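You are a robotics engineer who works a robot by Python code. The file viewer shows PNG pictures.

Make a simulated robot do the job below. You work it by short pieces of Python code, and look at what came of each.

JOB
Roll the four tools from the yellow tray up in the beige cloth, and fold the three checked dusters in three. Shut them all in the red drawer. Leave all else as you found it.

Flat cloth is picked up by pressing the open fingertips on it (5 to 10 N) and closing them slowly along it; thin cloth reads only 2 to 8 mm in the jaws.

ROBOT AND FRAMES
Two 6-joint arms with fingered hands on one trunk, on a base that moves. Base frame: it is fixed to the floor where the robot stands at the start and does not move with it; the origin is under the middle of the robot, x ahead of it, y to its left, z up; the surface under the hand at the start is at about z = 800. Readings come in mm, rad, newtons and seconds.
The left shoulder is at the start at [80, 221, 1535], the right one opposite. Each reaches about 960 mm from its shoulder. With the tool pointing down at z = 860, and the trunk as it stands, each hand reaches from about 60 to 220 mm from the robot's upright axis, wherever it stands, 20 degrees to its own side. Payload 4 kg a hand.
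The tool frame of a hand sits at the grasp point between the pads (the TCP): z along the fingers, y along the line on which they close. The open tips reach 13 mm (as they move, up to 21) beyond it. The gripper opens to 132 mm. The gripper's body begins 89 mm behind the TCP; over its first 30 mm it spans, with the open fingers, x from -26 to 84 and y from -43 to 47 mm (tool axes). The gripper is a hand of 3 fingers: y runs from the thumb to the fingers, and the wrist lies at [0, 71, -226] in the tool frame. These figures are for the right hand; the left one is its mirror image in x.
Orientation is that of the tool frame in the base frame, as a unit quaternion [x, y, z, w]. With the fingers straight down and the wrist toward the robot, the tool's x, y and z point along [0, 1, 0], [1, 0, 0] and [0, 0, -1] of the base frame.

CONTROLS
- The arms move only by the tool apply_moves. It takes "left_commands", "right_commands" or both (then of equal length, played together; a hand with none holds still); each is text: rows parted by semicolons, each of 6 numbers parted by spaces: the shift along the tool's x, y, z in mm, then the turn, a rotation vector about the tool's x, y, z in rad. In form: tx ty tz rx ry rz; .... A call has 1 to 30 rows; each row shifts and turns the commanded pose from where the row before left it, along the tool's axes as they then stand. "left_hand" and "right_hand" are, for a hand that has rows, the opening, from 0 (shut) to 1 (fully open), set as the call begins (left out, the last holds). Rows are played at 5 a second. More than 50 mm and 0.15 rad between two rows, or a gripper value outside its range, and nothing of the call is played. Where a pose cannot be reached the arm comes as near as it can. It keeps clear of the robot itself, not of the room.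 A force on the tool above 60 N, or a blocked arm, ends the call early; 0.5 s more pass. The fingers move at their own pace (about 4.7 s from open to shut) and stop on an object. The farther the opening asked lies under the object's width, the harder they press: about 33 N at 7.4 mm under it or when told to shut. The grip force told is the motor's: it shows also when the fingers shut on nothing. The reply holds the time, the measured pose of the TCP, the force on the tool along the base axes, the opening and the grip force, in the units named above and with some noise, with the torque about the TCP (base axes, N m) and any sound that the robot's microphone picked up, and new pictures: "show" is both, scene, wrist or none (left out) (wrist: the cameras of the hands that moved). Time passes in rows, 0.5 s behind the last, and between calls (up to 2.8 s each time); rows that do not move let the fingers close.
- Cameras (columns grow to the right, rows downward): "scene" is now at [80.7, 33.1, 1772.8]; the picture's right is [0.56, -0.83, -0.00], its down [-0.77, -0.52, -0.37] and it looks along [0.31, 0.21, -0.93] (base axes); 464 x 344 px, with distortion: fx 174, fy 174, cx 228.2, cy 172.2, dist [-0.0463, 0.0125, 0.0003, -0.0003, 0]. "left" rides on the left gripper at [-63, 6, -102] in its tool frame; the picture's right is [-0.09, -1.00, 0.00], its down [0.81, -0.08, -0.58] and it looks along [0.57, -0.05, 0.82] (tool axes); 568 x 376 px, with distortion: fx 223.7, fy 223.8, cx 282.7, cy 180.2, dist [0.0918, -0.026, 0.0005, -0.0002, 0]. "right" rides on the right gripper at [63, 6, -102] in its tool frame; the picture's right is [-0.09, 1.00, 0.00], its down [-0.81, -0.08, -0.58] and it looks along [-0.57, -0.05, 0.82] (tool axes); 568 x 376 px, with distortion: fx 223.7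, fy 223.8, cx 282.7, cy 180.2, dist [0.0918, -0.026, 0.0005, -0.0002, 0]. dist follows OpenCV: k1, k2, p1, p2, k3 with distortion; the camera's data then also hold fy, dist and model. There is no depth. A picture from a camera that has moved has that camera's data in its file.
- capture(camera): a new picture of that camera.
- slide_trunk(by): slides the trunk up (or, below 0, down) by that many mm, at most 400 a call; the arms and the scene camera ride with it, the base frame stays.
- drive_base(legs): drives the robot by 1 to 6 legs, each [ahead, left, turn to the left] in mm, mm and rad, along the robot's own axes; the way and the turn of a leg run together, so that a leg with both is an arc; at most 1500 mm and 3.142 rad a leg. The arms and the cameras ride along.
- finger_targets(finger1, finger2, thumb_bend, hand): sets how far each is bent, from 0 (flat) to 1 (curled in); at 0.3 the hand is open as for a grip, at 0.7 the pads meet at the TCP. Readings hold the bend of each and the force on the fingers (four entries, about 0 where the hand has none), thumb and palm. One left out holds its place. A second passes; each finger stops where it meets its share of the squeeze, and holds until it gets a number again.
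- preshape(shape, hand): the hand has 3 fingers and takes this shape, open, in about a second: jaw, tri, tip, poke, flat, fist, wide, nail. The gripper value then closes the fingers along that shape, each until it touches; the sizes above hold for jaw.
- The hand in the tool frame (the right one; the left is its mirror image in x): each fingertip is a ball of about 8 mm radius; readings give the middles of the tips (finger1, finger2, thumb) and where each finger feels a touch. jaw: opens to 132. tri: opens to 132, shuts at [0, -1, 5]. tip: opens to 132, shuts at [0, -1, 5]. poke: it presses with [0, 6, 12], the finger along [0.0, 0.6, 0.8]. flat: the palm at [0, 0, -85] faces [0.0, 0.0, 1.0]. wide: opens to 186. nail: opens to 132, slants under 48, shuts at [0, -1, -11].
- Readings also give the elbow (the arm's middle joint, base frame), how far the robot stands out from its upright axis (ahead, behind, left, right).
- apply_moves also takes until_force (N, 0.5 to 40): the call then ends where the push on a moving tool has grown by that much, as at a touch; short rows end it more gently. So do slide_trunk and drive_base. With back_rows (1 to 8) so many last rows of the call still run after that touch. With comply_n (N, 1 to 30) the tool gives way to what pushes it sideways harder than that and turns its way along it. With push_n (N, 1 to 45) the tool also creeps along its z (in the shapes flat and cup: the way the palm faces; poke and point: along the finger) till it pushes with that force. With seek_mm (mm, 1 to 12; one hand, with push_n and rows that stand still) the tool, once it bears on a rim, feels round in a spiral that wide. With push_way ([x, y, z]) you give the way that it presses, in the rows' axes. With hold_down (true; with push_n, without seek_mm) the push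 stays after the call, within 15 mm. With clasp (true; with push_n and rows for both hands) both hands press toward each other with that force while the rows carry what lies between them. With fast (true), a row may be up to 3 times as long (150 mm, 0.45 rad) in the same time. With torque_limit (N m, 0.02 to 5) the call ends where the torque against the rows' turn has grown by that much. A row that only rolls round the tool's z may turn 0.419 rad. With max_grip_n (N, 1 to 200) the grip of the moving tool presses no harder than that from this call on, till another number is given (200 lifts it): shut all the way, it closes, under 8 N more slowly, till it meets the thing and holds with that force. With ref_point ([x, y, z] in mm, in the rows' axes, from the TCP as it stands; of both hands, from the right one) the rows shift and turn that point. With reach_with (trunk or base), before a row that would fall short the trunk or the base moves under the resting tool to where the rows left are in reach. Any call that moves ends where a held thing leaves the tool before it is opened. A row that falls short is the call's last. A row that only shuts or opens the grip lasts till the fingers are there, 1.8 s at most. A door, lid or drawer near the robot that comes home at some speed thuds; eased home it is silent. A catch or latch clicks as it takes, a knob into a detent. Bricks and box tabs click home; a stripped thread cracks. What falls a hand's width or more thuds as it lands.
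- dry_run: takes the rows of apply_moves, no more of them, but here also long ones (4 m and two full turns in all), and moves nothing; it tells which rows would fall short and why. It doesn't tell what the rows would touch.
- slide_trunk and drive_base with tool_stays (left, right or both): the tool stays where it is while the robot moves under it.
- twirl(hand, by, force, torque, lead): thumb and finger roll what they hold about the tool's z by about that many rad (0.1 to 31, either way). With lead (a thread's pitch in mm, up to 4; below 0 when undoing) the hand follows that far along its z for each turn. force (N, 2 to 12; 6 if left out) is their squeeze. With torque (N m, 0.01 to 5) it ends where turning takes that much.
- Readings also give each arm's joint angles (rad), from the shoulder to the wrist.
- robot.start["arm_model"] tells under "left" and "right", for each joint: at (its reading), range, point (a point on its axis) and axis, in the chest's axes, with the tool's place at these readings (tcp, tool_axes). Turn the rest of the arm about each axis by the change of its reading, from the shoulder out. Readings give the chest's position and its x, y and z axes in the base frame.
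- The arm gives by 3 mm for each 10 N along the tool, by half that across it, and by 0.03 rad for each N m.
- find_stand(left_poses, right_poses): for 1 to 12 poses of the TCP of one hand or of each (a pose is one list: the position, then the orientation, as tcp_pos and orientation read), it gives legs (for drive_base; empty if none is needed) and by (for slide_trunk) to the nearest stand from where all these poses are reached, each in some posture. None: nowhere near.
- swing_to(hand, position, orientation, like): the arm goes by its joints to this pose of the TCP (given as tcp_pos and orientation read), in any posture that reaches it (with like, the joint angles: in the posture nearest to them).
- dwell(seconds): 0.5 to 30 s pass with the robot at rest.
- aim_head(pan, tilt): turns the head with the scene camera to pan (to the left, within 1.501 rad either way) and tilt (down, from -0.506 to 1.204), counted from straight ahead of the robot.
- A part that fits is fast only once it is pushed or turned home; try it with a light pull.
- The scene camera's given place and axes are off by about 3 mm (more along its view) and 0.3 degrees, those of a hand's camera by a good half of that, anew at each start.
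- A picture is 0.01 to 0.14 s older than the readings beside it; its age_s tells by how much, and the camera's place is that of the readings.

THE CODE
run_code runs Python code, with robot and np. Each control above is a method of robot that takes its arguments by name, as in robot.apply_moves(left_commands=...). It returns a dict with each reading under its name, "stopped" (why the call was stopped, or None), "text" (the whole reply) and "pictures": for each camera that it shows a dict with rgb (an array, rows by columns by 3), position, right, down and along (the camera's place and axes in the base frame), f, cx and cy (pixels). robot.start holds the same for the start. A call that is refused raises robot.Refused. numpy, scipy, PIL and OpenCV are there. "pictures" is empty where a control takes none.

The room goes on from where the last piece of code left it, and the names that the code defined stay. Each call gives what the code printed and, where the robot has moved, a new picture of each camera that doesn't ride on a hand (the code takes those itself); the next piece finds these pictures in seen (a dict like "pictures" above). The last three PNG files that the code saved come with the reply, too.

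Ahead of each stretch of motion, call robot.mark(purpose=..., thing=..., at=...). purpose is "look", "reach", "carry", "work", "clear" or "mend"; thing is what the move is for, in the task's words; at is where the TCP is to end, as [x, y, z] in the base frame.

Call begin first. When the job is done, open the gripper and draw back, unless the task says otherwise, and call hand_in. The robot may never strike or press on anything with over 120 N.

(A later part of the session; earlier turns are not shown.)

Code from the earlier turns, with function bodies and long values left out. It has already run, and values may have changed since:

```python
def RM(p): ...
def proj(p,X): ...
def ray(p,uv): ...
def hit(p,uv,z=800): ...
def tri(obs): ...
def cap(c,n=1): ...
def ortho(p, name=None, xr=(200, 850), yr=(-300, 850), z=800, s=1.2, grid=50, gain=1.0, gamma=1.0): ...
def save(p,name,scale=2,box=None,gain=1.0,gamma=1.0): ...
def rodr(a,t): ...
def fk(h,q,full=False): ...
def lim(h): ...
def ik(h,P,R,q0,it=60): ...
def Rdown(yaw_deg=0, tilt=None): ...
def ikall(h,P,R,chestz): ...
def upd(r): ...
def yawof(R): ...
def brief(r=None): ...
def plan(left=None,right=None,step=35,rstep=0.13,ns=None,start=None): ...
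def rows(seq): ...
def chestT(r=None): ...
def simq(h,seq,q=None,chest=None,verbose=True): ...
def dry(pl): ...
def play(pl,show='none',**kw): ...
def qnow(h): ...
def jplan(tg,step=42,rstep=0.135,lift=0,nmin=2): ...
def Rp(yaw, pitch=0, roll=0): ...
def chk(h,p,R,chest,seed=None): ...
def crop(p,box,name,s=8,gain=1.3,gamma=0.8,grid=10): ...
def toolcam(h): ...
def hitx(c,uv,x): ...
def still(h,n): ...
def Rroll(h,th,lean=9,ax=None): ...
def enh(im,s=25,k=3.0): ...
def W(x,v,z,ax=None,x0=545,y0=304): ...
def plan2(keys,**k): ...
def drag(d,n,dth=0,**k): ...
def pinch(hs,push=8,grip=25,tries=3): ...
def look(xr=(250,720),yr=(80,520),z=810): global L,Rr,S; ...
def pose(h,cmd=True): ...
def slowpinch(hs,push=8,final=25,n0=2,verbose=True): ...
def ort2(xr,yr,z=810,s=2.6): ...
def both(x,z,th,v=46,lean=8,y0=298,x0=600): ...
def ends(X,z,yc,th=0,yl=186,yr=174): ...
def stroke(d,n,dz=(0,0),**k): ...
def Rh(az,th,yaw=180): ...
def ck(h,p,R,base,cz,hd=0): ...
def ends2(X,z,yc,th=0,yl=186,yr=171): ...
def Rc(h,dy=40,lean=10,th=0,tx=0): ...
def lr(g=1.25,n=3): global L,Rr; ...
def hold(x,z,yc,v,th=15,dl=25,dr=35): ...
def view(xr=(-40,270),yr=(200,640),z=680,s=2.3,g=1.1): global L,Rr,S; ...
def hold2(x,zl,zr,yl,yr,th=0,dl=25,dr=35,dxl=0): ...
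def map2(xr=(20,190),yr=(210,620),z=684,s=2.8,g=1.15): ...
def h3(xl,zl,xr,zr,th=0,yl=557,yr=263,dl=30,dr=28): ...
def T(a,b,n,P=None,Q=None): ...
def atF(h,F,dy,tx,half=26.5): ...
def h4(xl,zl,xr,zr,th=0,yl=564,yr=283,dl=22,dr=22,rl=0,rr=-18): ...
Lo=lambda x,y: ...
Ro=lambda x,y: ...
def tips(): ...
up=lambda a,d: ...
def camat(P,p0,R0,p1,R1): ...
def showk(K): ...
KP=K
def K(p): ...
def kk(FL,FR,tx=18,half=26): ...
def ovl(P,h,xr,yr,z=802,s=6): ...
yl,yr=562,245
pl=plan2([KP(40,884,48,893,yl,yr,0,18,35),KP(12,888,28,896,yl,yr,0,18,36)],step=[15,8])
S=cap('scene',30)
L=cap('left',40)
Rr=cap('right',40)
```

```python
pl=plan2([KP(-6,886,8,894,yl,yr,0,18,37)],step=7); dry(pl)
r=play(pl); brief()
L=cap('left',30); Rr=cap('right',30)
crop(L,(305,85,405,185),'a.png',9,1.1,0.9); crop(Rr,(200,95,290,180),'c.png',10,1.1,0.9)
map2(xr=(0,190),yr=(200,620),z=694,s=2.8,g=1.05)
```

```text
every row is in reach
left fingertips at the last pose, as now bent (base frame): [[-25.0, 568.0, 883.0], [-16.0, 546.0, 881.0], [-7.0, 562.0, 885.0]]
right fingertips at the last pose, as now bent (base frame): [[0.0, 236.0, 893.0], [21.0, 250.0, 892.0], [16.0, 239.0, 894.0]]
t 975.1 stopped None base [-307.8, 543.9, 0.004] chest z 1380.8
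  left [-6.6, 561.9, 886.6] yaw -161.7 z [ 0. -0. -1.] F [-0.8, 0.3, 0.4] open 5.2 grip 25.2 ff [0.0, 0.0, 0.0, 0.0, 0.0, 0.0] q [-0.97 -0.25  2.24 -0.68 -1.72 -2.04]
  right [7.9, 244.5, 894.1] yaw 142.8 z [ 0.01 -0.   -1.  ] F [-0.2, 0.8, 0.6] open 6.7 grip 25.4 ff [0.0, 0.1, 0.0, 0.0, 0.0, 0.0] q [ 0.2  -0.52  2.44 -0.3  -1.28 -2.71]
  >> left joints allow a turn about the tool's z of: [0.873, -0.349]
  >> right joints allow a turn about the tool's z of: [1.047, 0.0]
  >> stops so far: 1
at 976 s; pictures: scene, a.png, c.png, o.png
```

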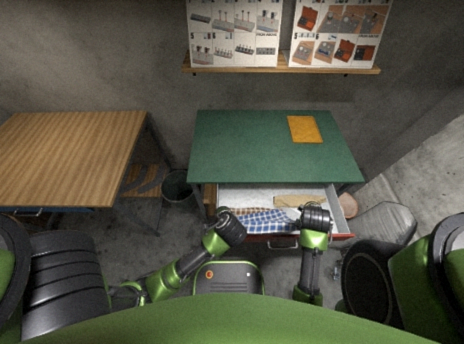

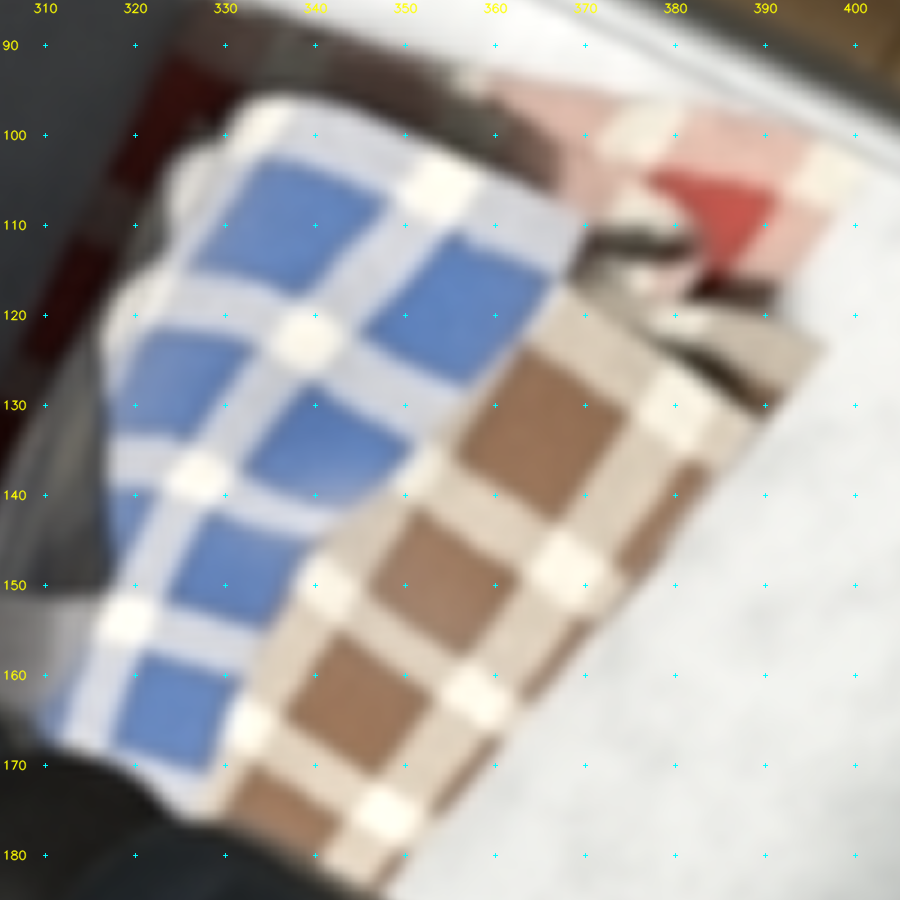

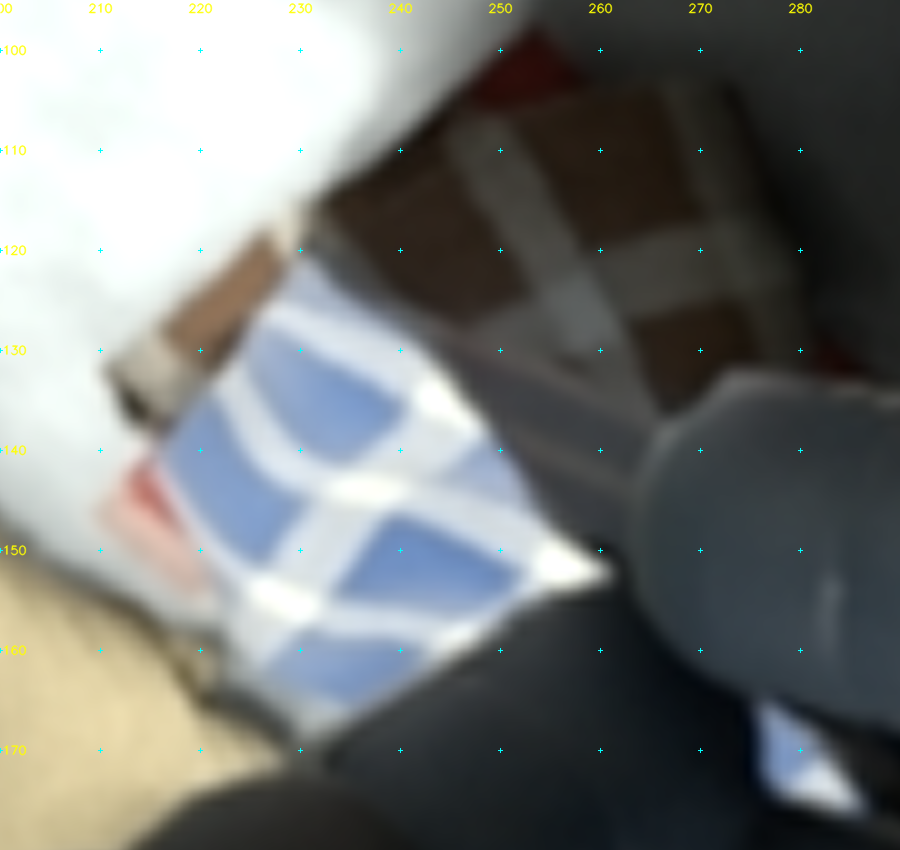

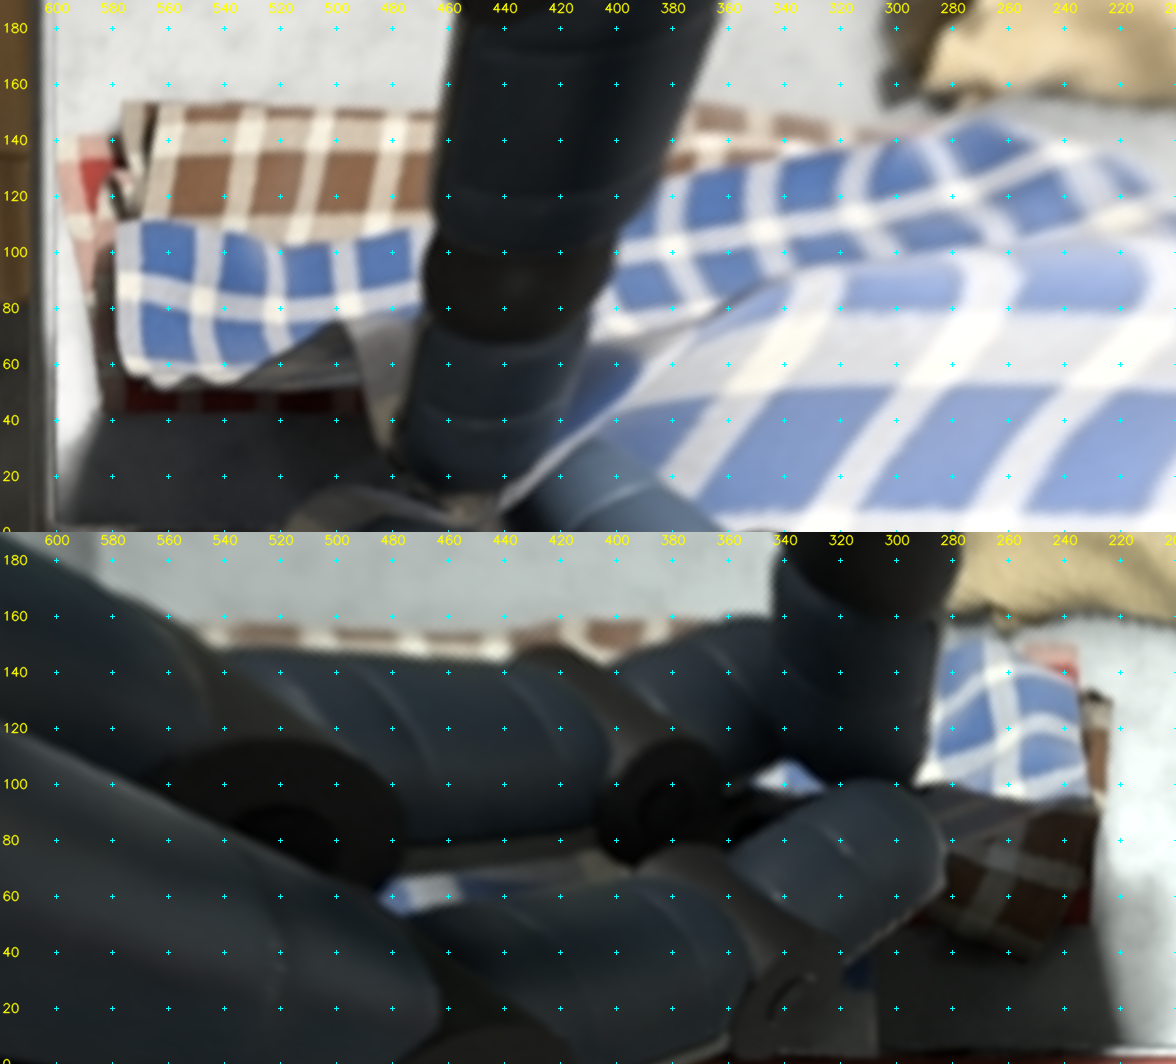

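```python
ZA=[KP(70,925,75,932,yl,yr,0,18,35),KP(128,946,138,956,yl,yr,2,18,32),KP(140,941,150,952,yl,yr,2,18,32)]
ZB=[KP(138,933,149,945,yl,yr,2,18,32),KP(119,919,130,931,yl,yr,2,18,32),KP(84,887,93,899,yl,yr,0,18,33),KP(30,836,37,847,yl,yr,0,18,35)]
pl=plan2(ZA+ZB,step=[22,18,7,5,9,12,14]); dry(pl)
robot.mark(purpose='mend',thing='blue checked duster (land the first third again)',at=[30,562,836])
r=play(pl); brief()
L=cap('left',30); Rr=cap('right',30)
crop(L,(270,80,400,210),'a.png',7,1.1,0.9); crop(Rr,(195,75,315,190),'c.png',8,1.2,0.85)
map2(xr=(0,190),yr=(200,620),z=694,s=2.8,g=1.05)
```

```text
every row is in reach
left fingertips at the last pose, as now bent (base frame): [[11.0, 569.0, 833.0], [20.0, 546.0, 831.0], [29.0, 562.0, 835.0]]
right fingertips at the last pose, as now bent (base frame): [[30.0, 236.0, 845.0], [50.0, 251.0, 844.0], [46.0, 240.0, 846.0]]
t 981.6 stopped None base [-307.8, 543.9, 0.004] chest z 1380.8
  left [29.8, 561.9, 835.9] yaw -162.0 z [-0.    0.01 -1.  ] F [-0.8, 0.4, 0.7] open 5.2 grip 24.9 ff [0.0, 0.0, 0.0, 0.0, 0.0, 0.0] q [-0.88 -0.22  2.06 -0.64 -1.55 -2.04]
  right [37.5, 245.9, 846.4] yaw 145.0 z [-0.01  0.   -1.  ] F [0.0, 0.7, 0.9] open 6.7 grip 25.7 ff [0.1, 0.0, 0.0, 0.0, 0.0, 0.1] q [ 0.18 -0.45  2.26 -0.29 -1.18 -2.69]
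  >> left joints allow a turn about the tool's z of: [0.873, -0.698]
  >> right joints allow a turn about the tool's z of: [1.222, -0.175]
  >> stops so far: 1
at 982 s; pictures: scene, a.png, c.png, o.png
```

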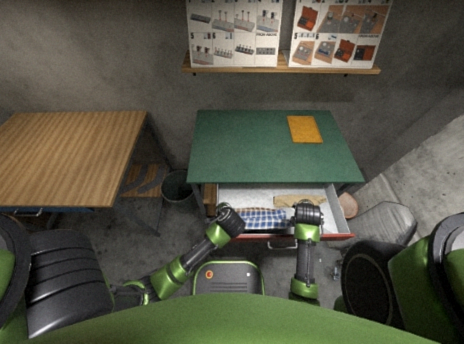

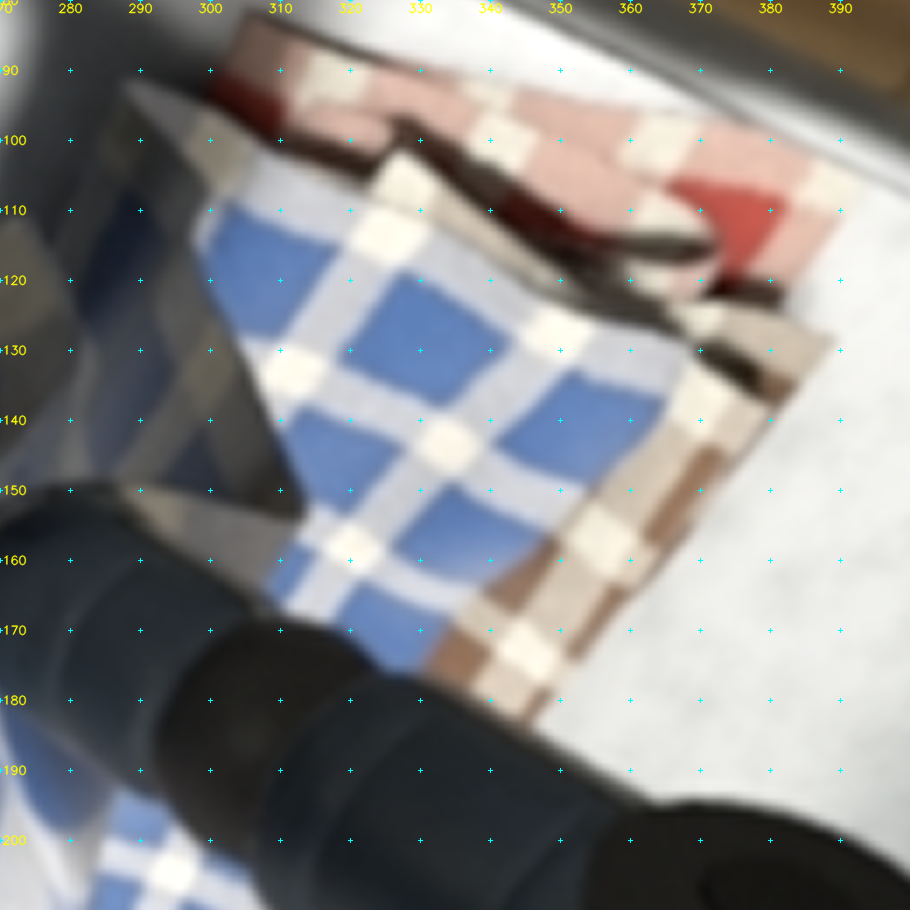

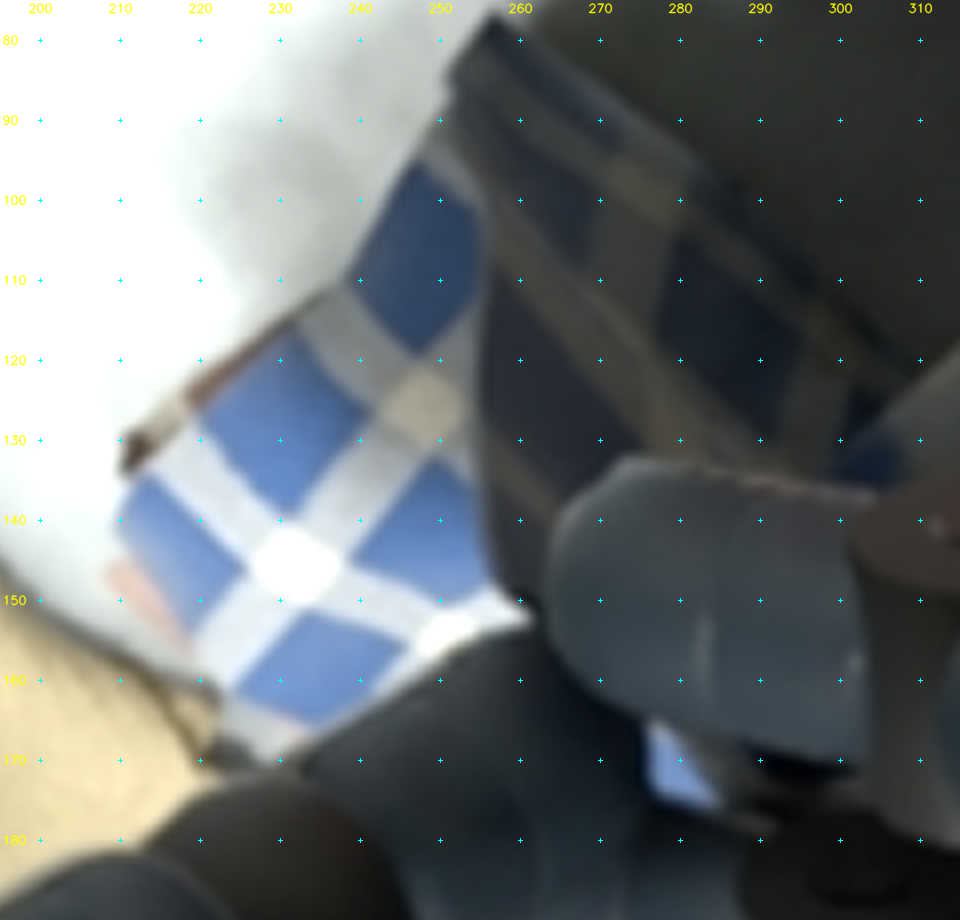

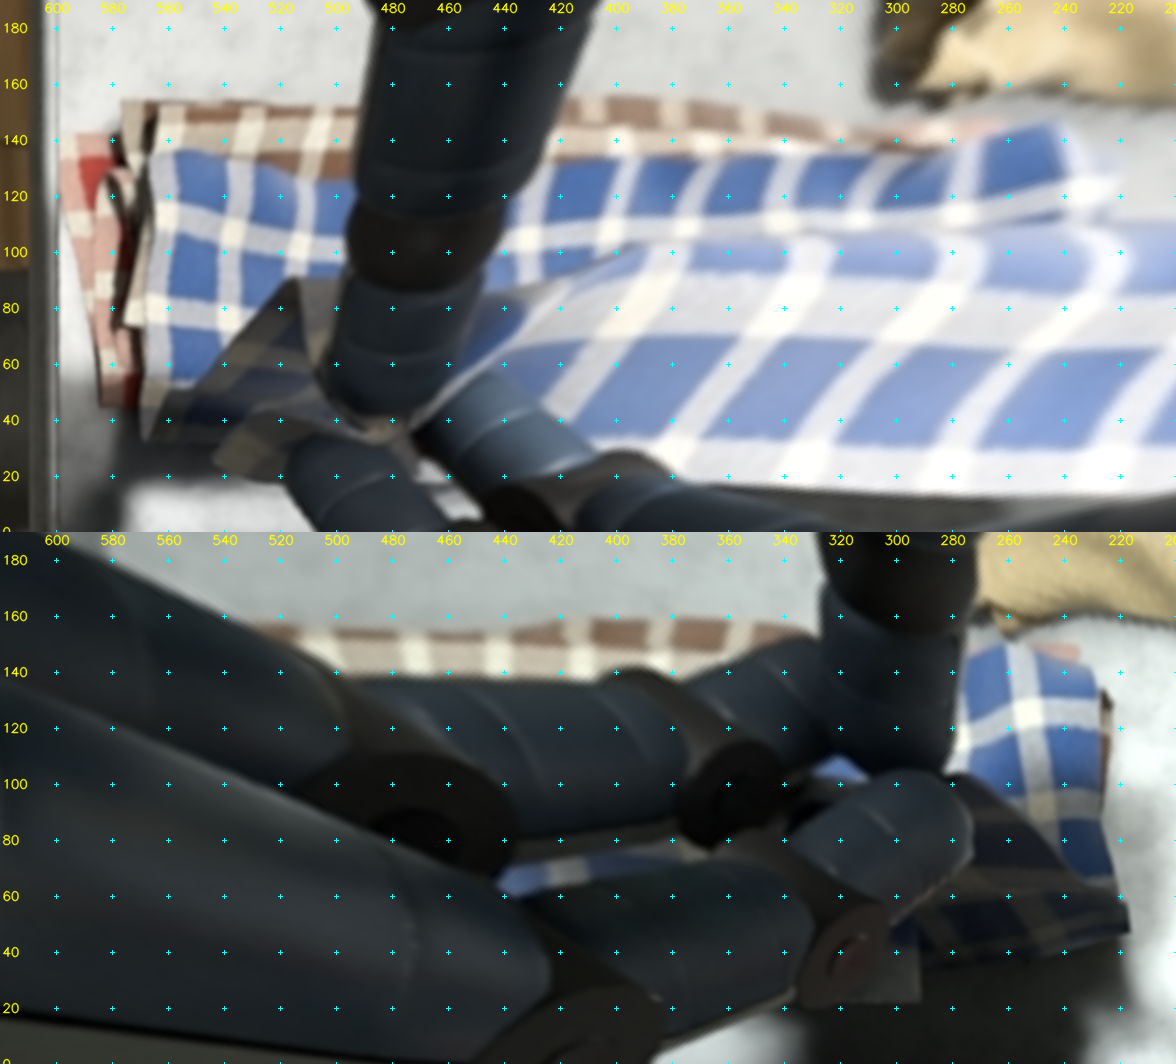

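```python
Z2=[KP(56,826,65,836,yl,yr,0,18,34),KP(101,787,112,795,yl,yr,0,16,29),KP(140,750,153,756,yl,yr,0,14,24)]
pl=plan2(Z2,step=[10,12,11]); dry(pl)
robot.mark(purpose='work',thing='blue checked duster (lay the second third)',at=[140,562,750])
r=play(pl); brief()
L=cap('left',30); Rr=cap('right',30); lr(1.3,10)
S=cap('scene',30); ortho(S,'o2.png',xr=(-20,230),yr=(190,630),z=698,s=2.4,grid=20,gain=1.2,gamma=0.9)
map2(xr=(0,190),yr=(200,620),z=700,s=2.8,g=1.3)
```

```text
every row is in reach
left fingertips at the last pose, as now bent (base frame): [[122.0, 569.0, 747.0], [130.0, 547.0, 745.0], [139.0, 561.0, 749.0]]
right fingertips at the last pose, as now bent (base frame): [[148.0, 234.0, 756.0], [165.0, 252.0, 755.0], [163.0, 240.0, 757.0]]
t 985.5 stopped None base [-307.8, 543.9, 0.004] chest z 1380.8
  left [140.2, 561.2, 749.5] yaw -166.1 z [-0.  0. -1.] F [-1.0, 0.3, 0.5] open 5.2 grip 24.9 ff [0.0, 0.0, 0.0, 0.0, 0.0, 0.0] q [-0.64 -0.02  1.62 -0.57 -1.17 -2.15]
  right [153.6, 244.0, 757.1] yaw 155.7 z [ 0.01  0.   -1.  ] F [-0.7, 0.6, 1.3] open 6.4 grip 24.9 ff [0.1, 0.0, 0.1, 0.0, 0.0, 0.0] q [ 0.16 -0.17  1.78 -0.2  -0.94 -2.82]
  >> left joints allow a turn about the tool's z of: [0.524, -1.396]
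  >> right joints allow a turn about the tool's z of: [1.92, 0.0]
  >> stops so far: 1
at 986 s; pictures: scene, lr.png, o2.png, o.png
```

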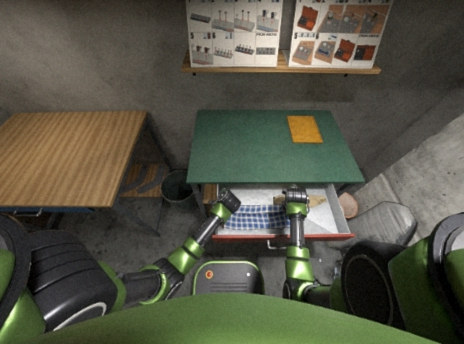

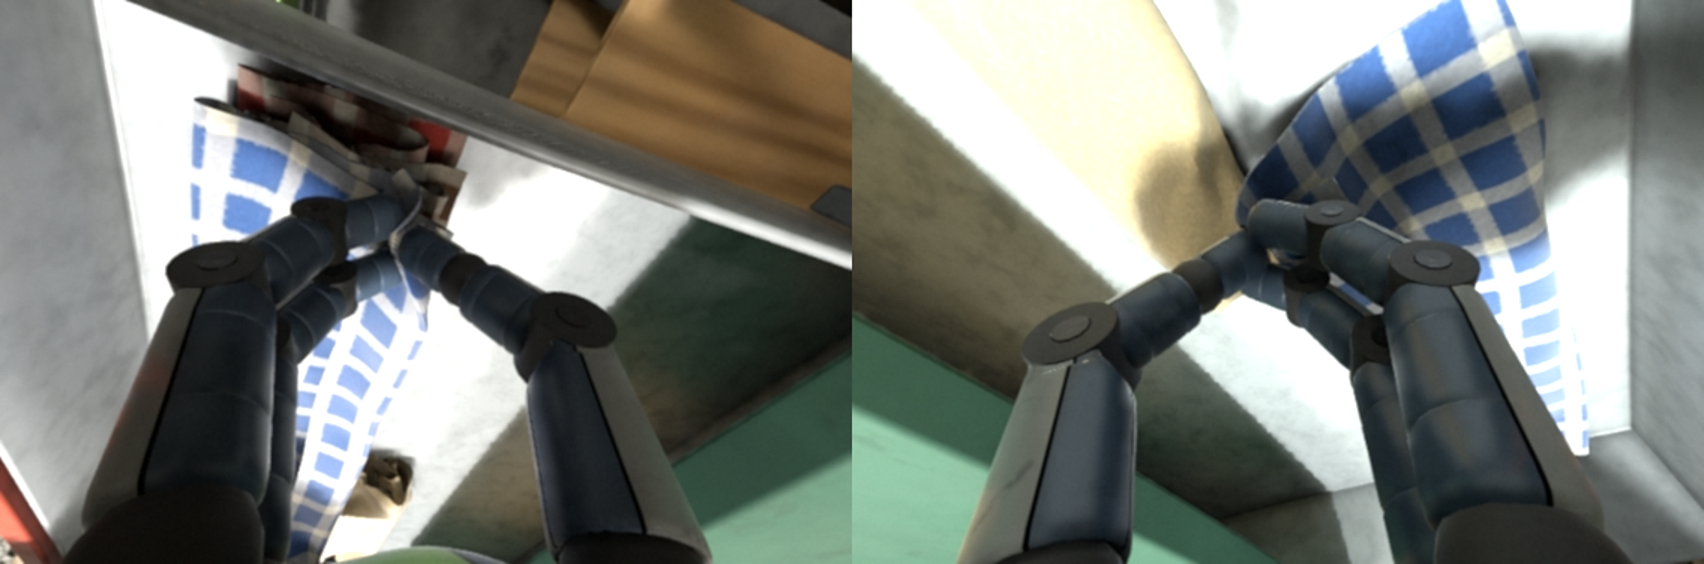

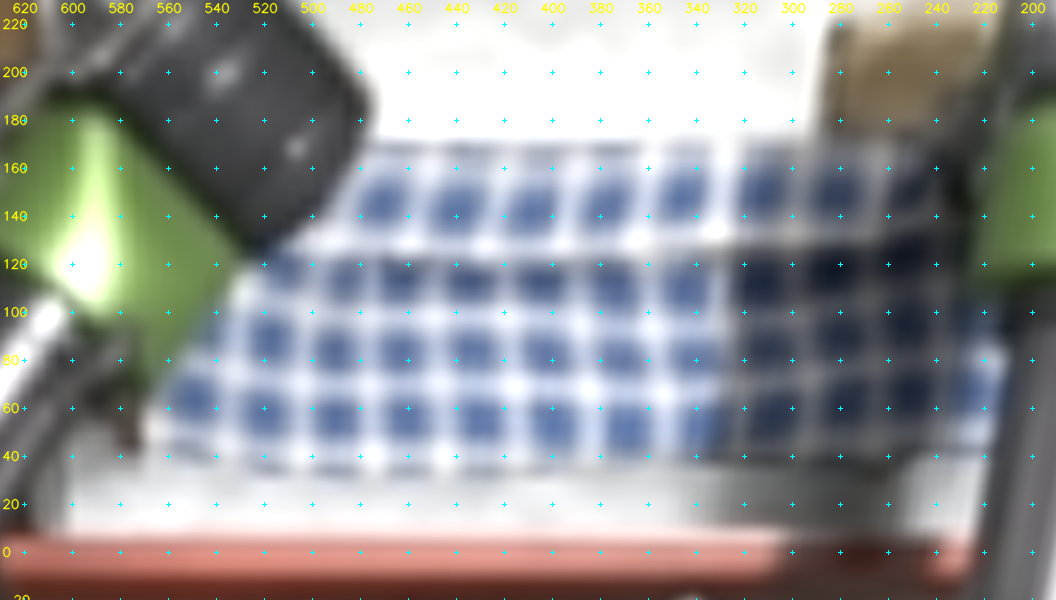

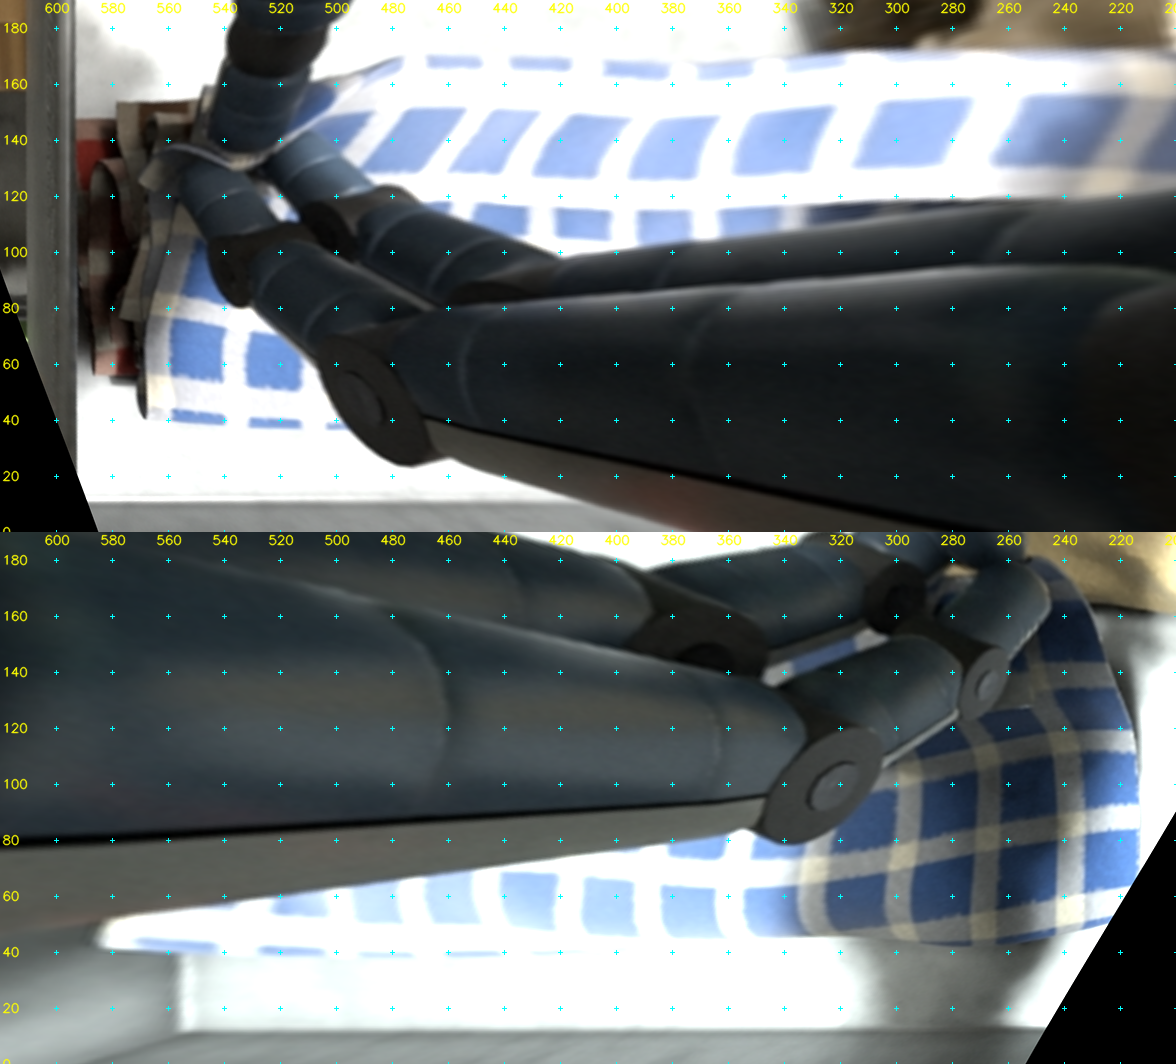

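```python
Z3=[KP(121,739,128,743,yl,yr,0,14,24),KP(103,724,106,726,yl,yr,0,14,25),KP(94,713,93,712,yl,yr,0,14,25)]
pl=plan2(Z3,step=[9,8,6]); dry(pl)
robot.mark(purpose='work',thing='blue checked duster (lay the last third)',at=[94,562,713])
r=play(pl); brief(); tips()
L=cap('left',30); Rr=cap('right',30); lr(1.3,10)
S=cap('scene',30); ortho(S,'o2.png',xr=(-20,230),yr=(190,630),z=700,s=2.4,grid=20,gain=1.2,gamma=0.9)
map2(xr=(0,190),yr=(200,620),z=702,s=2.8,g=1.15)
```

```text
every row is in reach
left fingertips at the last pose, as now bent (base frame): [[76.0, 570.0, 710.0], [83.0, 547.0, 708.0], [93.0, 562.0, 712.0]]
right fingertips at the last pose, as now bent (base frame): [[86.0, 234.0, 711.0], [104.0, 253.0, 710.0], [102.0, 241.0, 712.0]]
t 988.4 stopped None base [-307.8, 543.9, 0.004] chest z 1380.8
  left [94.7, 562.0, 712.9] yaw -166.1 z [-0.  0. -1.] F [-0.6, 0.0, 0.7] open 5.2 grip 24.9 ff [0.0, 0.1, 0.1, 0.0, 0.1, 0.0] q [-0.72 -0.1   1.6  -0.62 -1.13 -2.01]
  right [91.9, 244.5, 712.5] yaw 155.2 z [-0. -0. -1.] F [-0.2, 0.6, 1.3] open 6.4 grip 24.9 ff [0.1, 0.0, 0.0, 0.0, 0.1, 0.0] q [ 0.19 -0.3   1.77 -0.22 -0.8  -2.81]
  >> left joints allow a turn about the tool's z of: [0.698, -1.571]
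  >> right joints allow a turn about the tool's z of: [2.094, 0.0]
  >> stops so far: 1
left [[75.7, 570.8, 709.8], [84.2, 547.3, 708.0], [94.2, 561.7, 711.7]]
right [[85.8, 234.3, 711.8], [103.3, 252.5, 710.9], [101.5, 240.8, 711.4]]
at 989 s; pictures: scene, lr.png, o2.png, o.png
```

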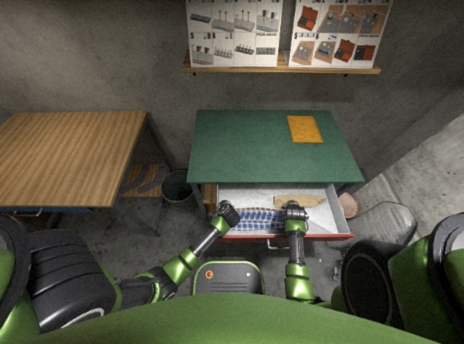

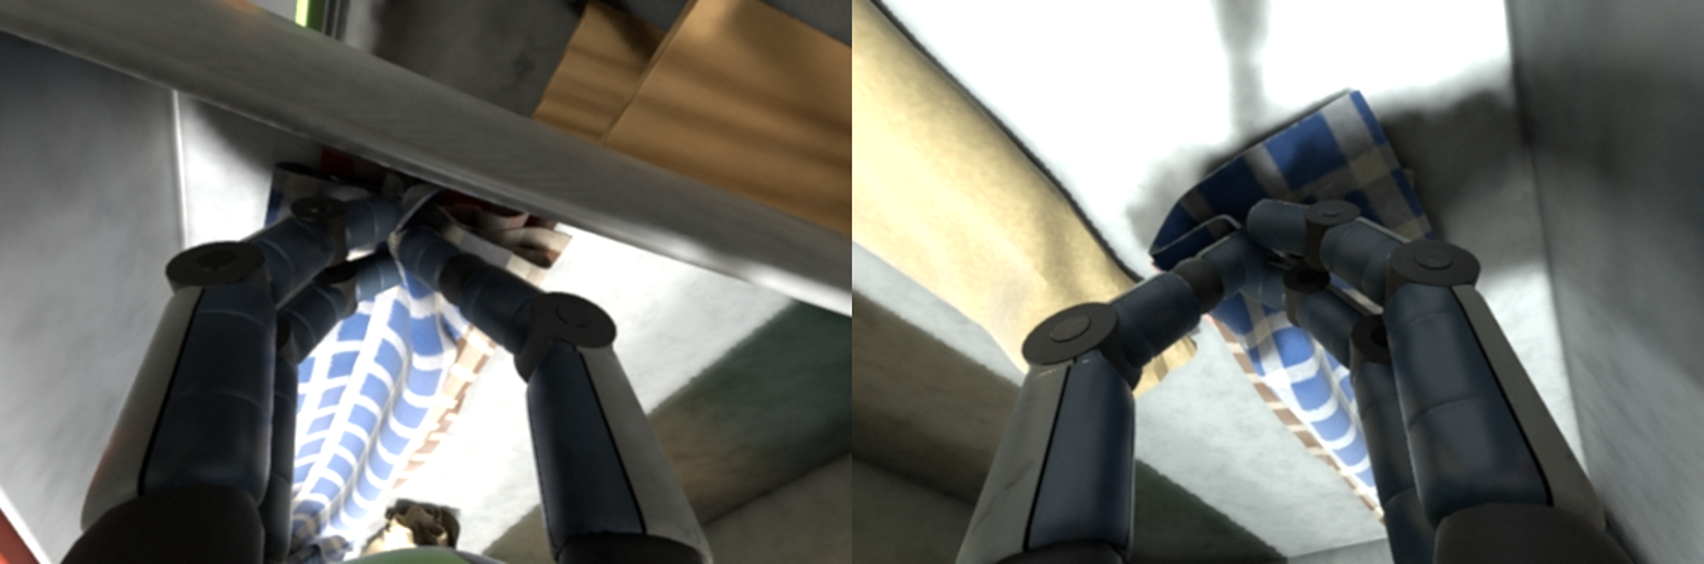

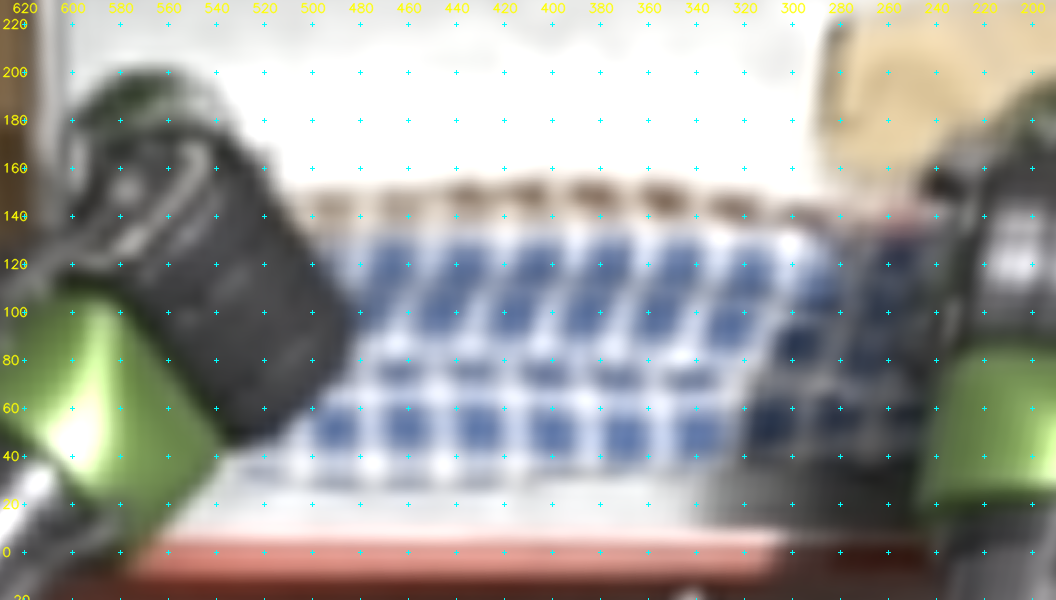

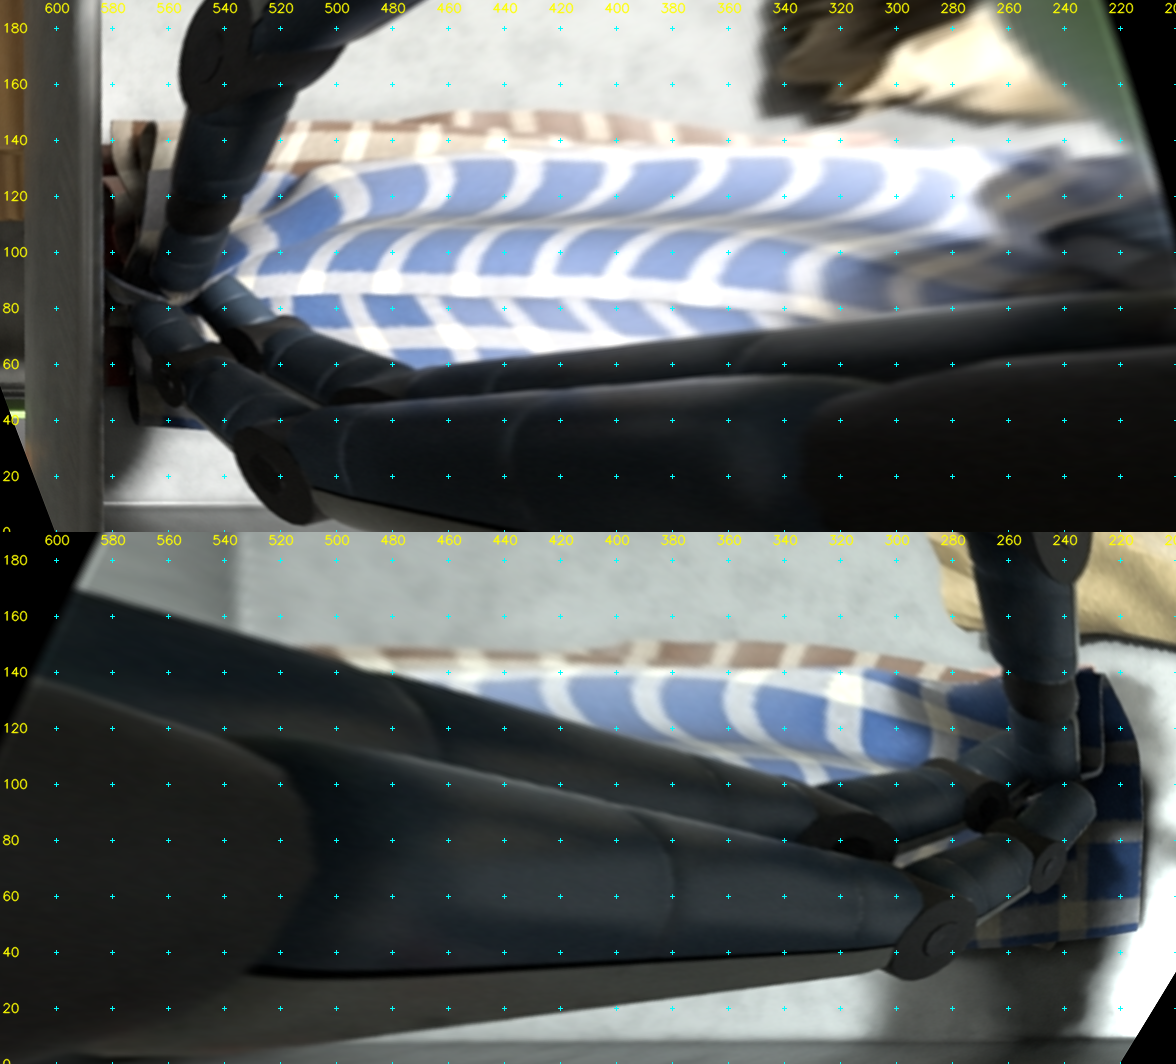

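```python
r=play(plan2([KP(80,712,78,711,yl,yr,0,14,26)],step=6))
r=play(plan2([KP(78,711,72,711,yl,yr,0,14,26)],ns=[6]),left_hand=0.28,right_hand=0.28,max_grip_n=25); brief(); tips()
L=cap('left',30); Rr=cap('right',30); lr(1.4,10)
S=cap('scene',30); ortho(S,'o2.png',xr=(-20,230),yr=(190,630),z=700,s=2.4,grid=20,gain=1.2,gamma=0.9)
map2(xr=(0,190),yr=(200,620),z=702,s=2.8,g=1.2)
```

```text
t 991.5 stopped None base [-307.8, 543.9, 0.004] chest z 1380.8
  left [77.7, 561.9, 711.3] yaw -165.6 z [-0. -0. -1.] F [-0.7, 0.5, 0.4] open 37.7 grip 0.0 ff [0.1, 0.1, 0.0, 0.0, 0.0, 0.1] q [-0.75 -0.13  1.62 -0.63 -1.15 -1.97]
  right [71.2, 245.1, 710.9] yaw 153.8 z [ 0. -0. -1.] F [-0.3, 0.6, 1.2] open 38.0 grip 0.0 ff [0.0, 0.0, 0.0, 0.0, 0.0, 0.1] q [ 0.2  -0.36  1.8  -0.24 -0.78 -2.78]
  >> left joints allow a turn about the tool's z of: [0.698, -1.396]
  >> right joints allow a turn about the tool's z of: [2.094, 0.0]
  >> stops so far: 1
left [[49.3, 567.1, 706.9], [54.3, 542.9, 706.3], [104.2, 569.6, 707.3]]
right [[41.6, 246.3, 706.2], [53.1, 267.5, 705.5], [96.9, 231.8, 707.1]]
at 991 s; pictures: scene, lr.png, o2.png, o.png
```

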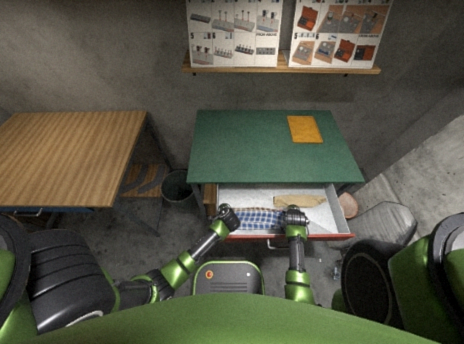

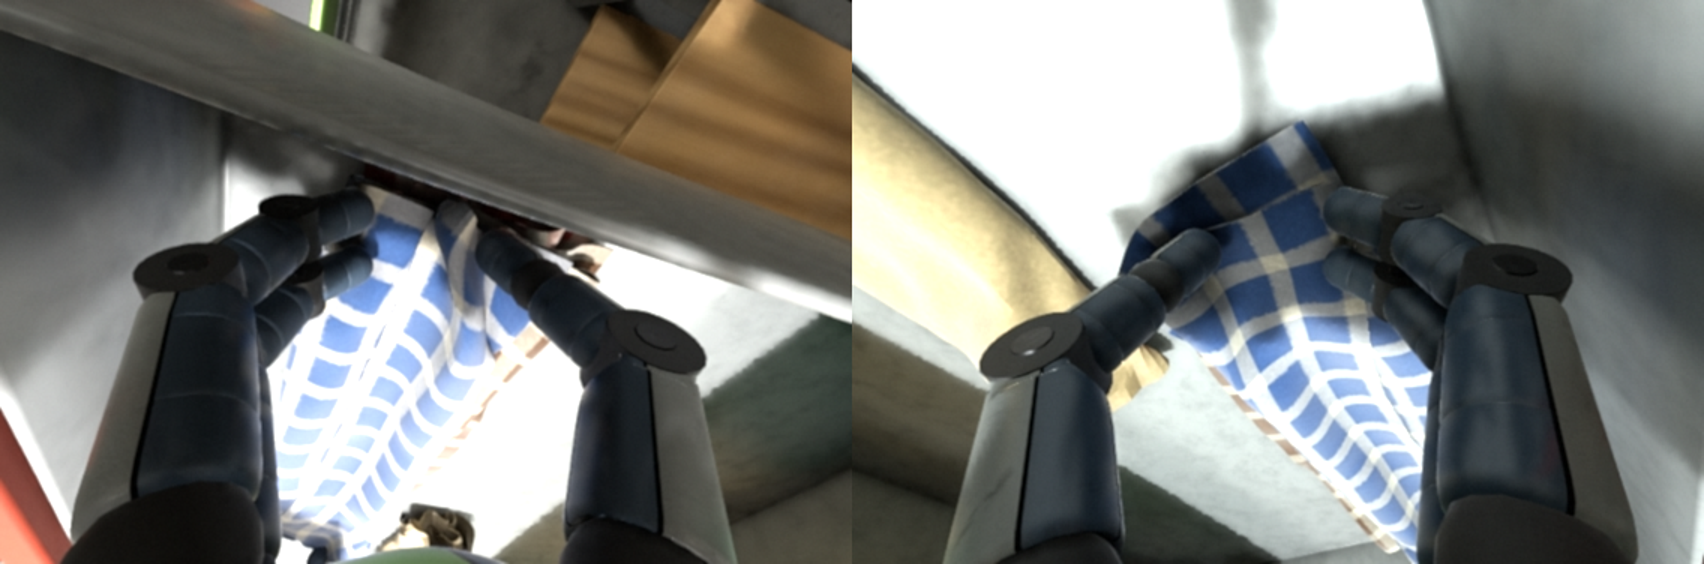

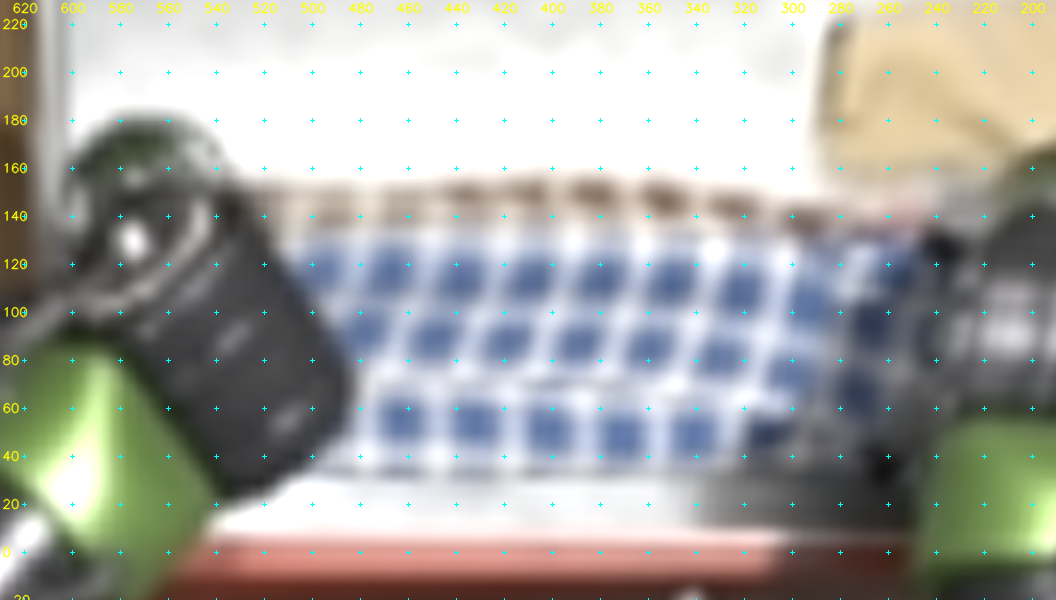

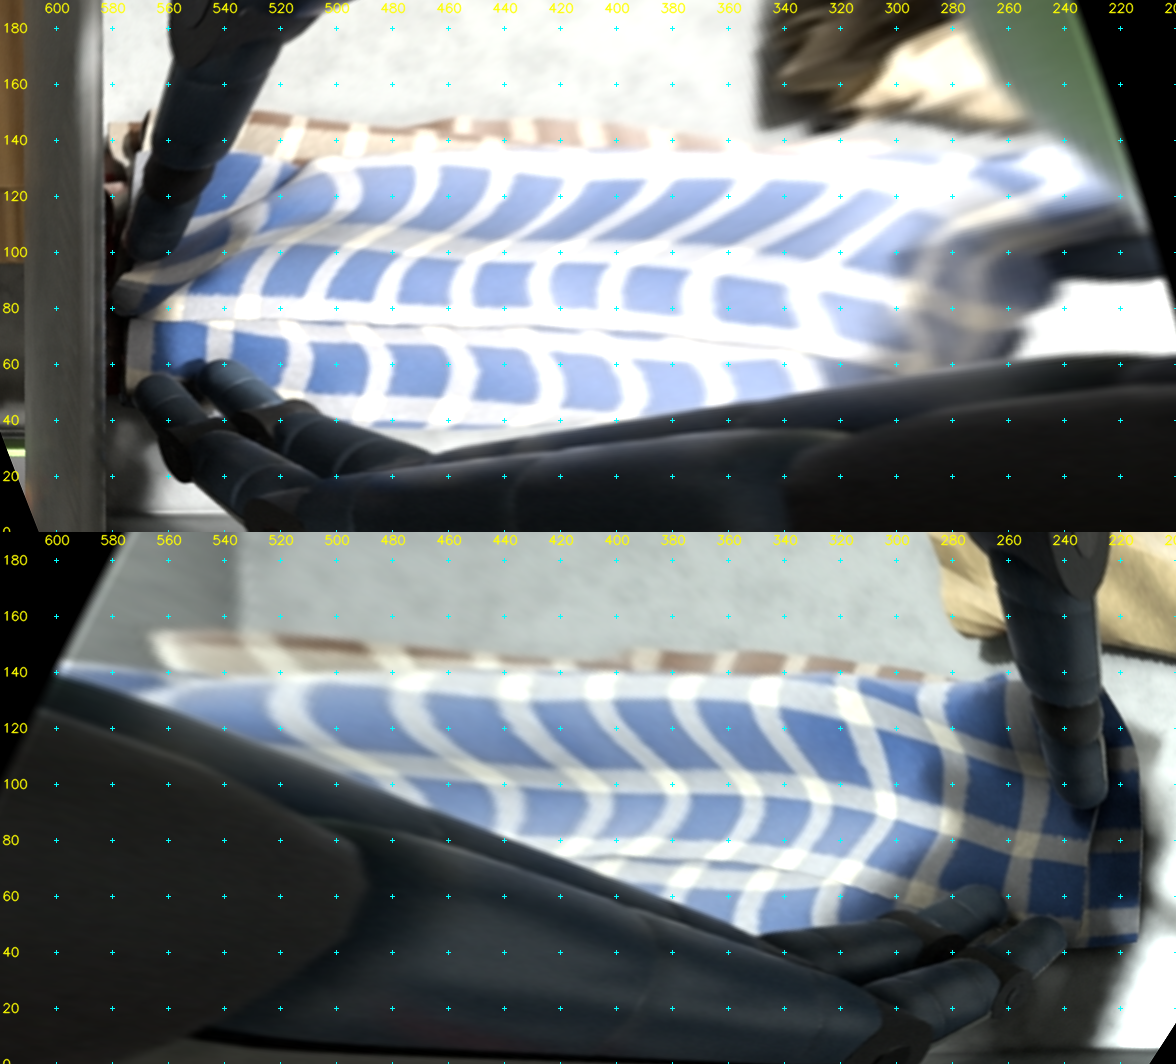

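```python
L=cap('left',40)
crop(L,(215,100,385,260),'a.png',7,1.05,1.0)
crop(L,(170,190,330,376),'b.png',6,0.9,1.5)
```

```text
at 991 s; pictures: a.png, b.png
```

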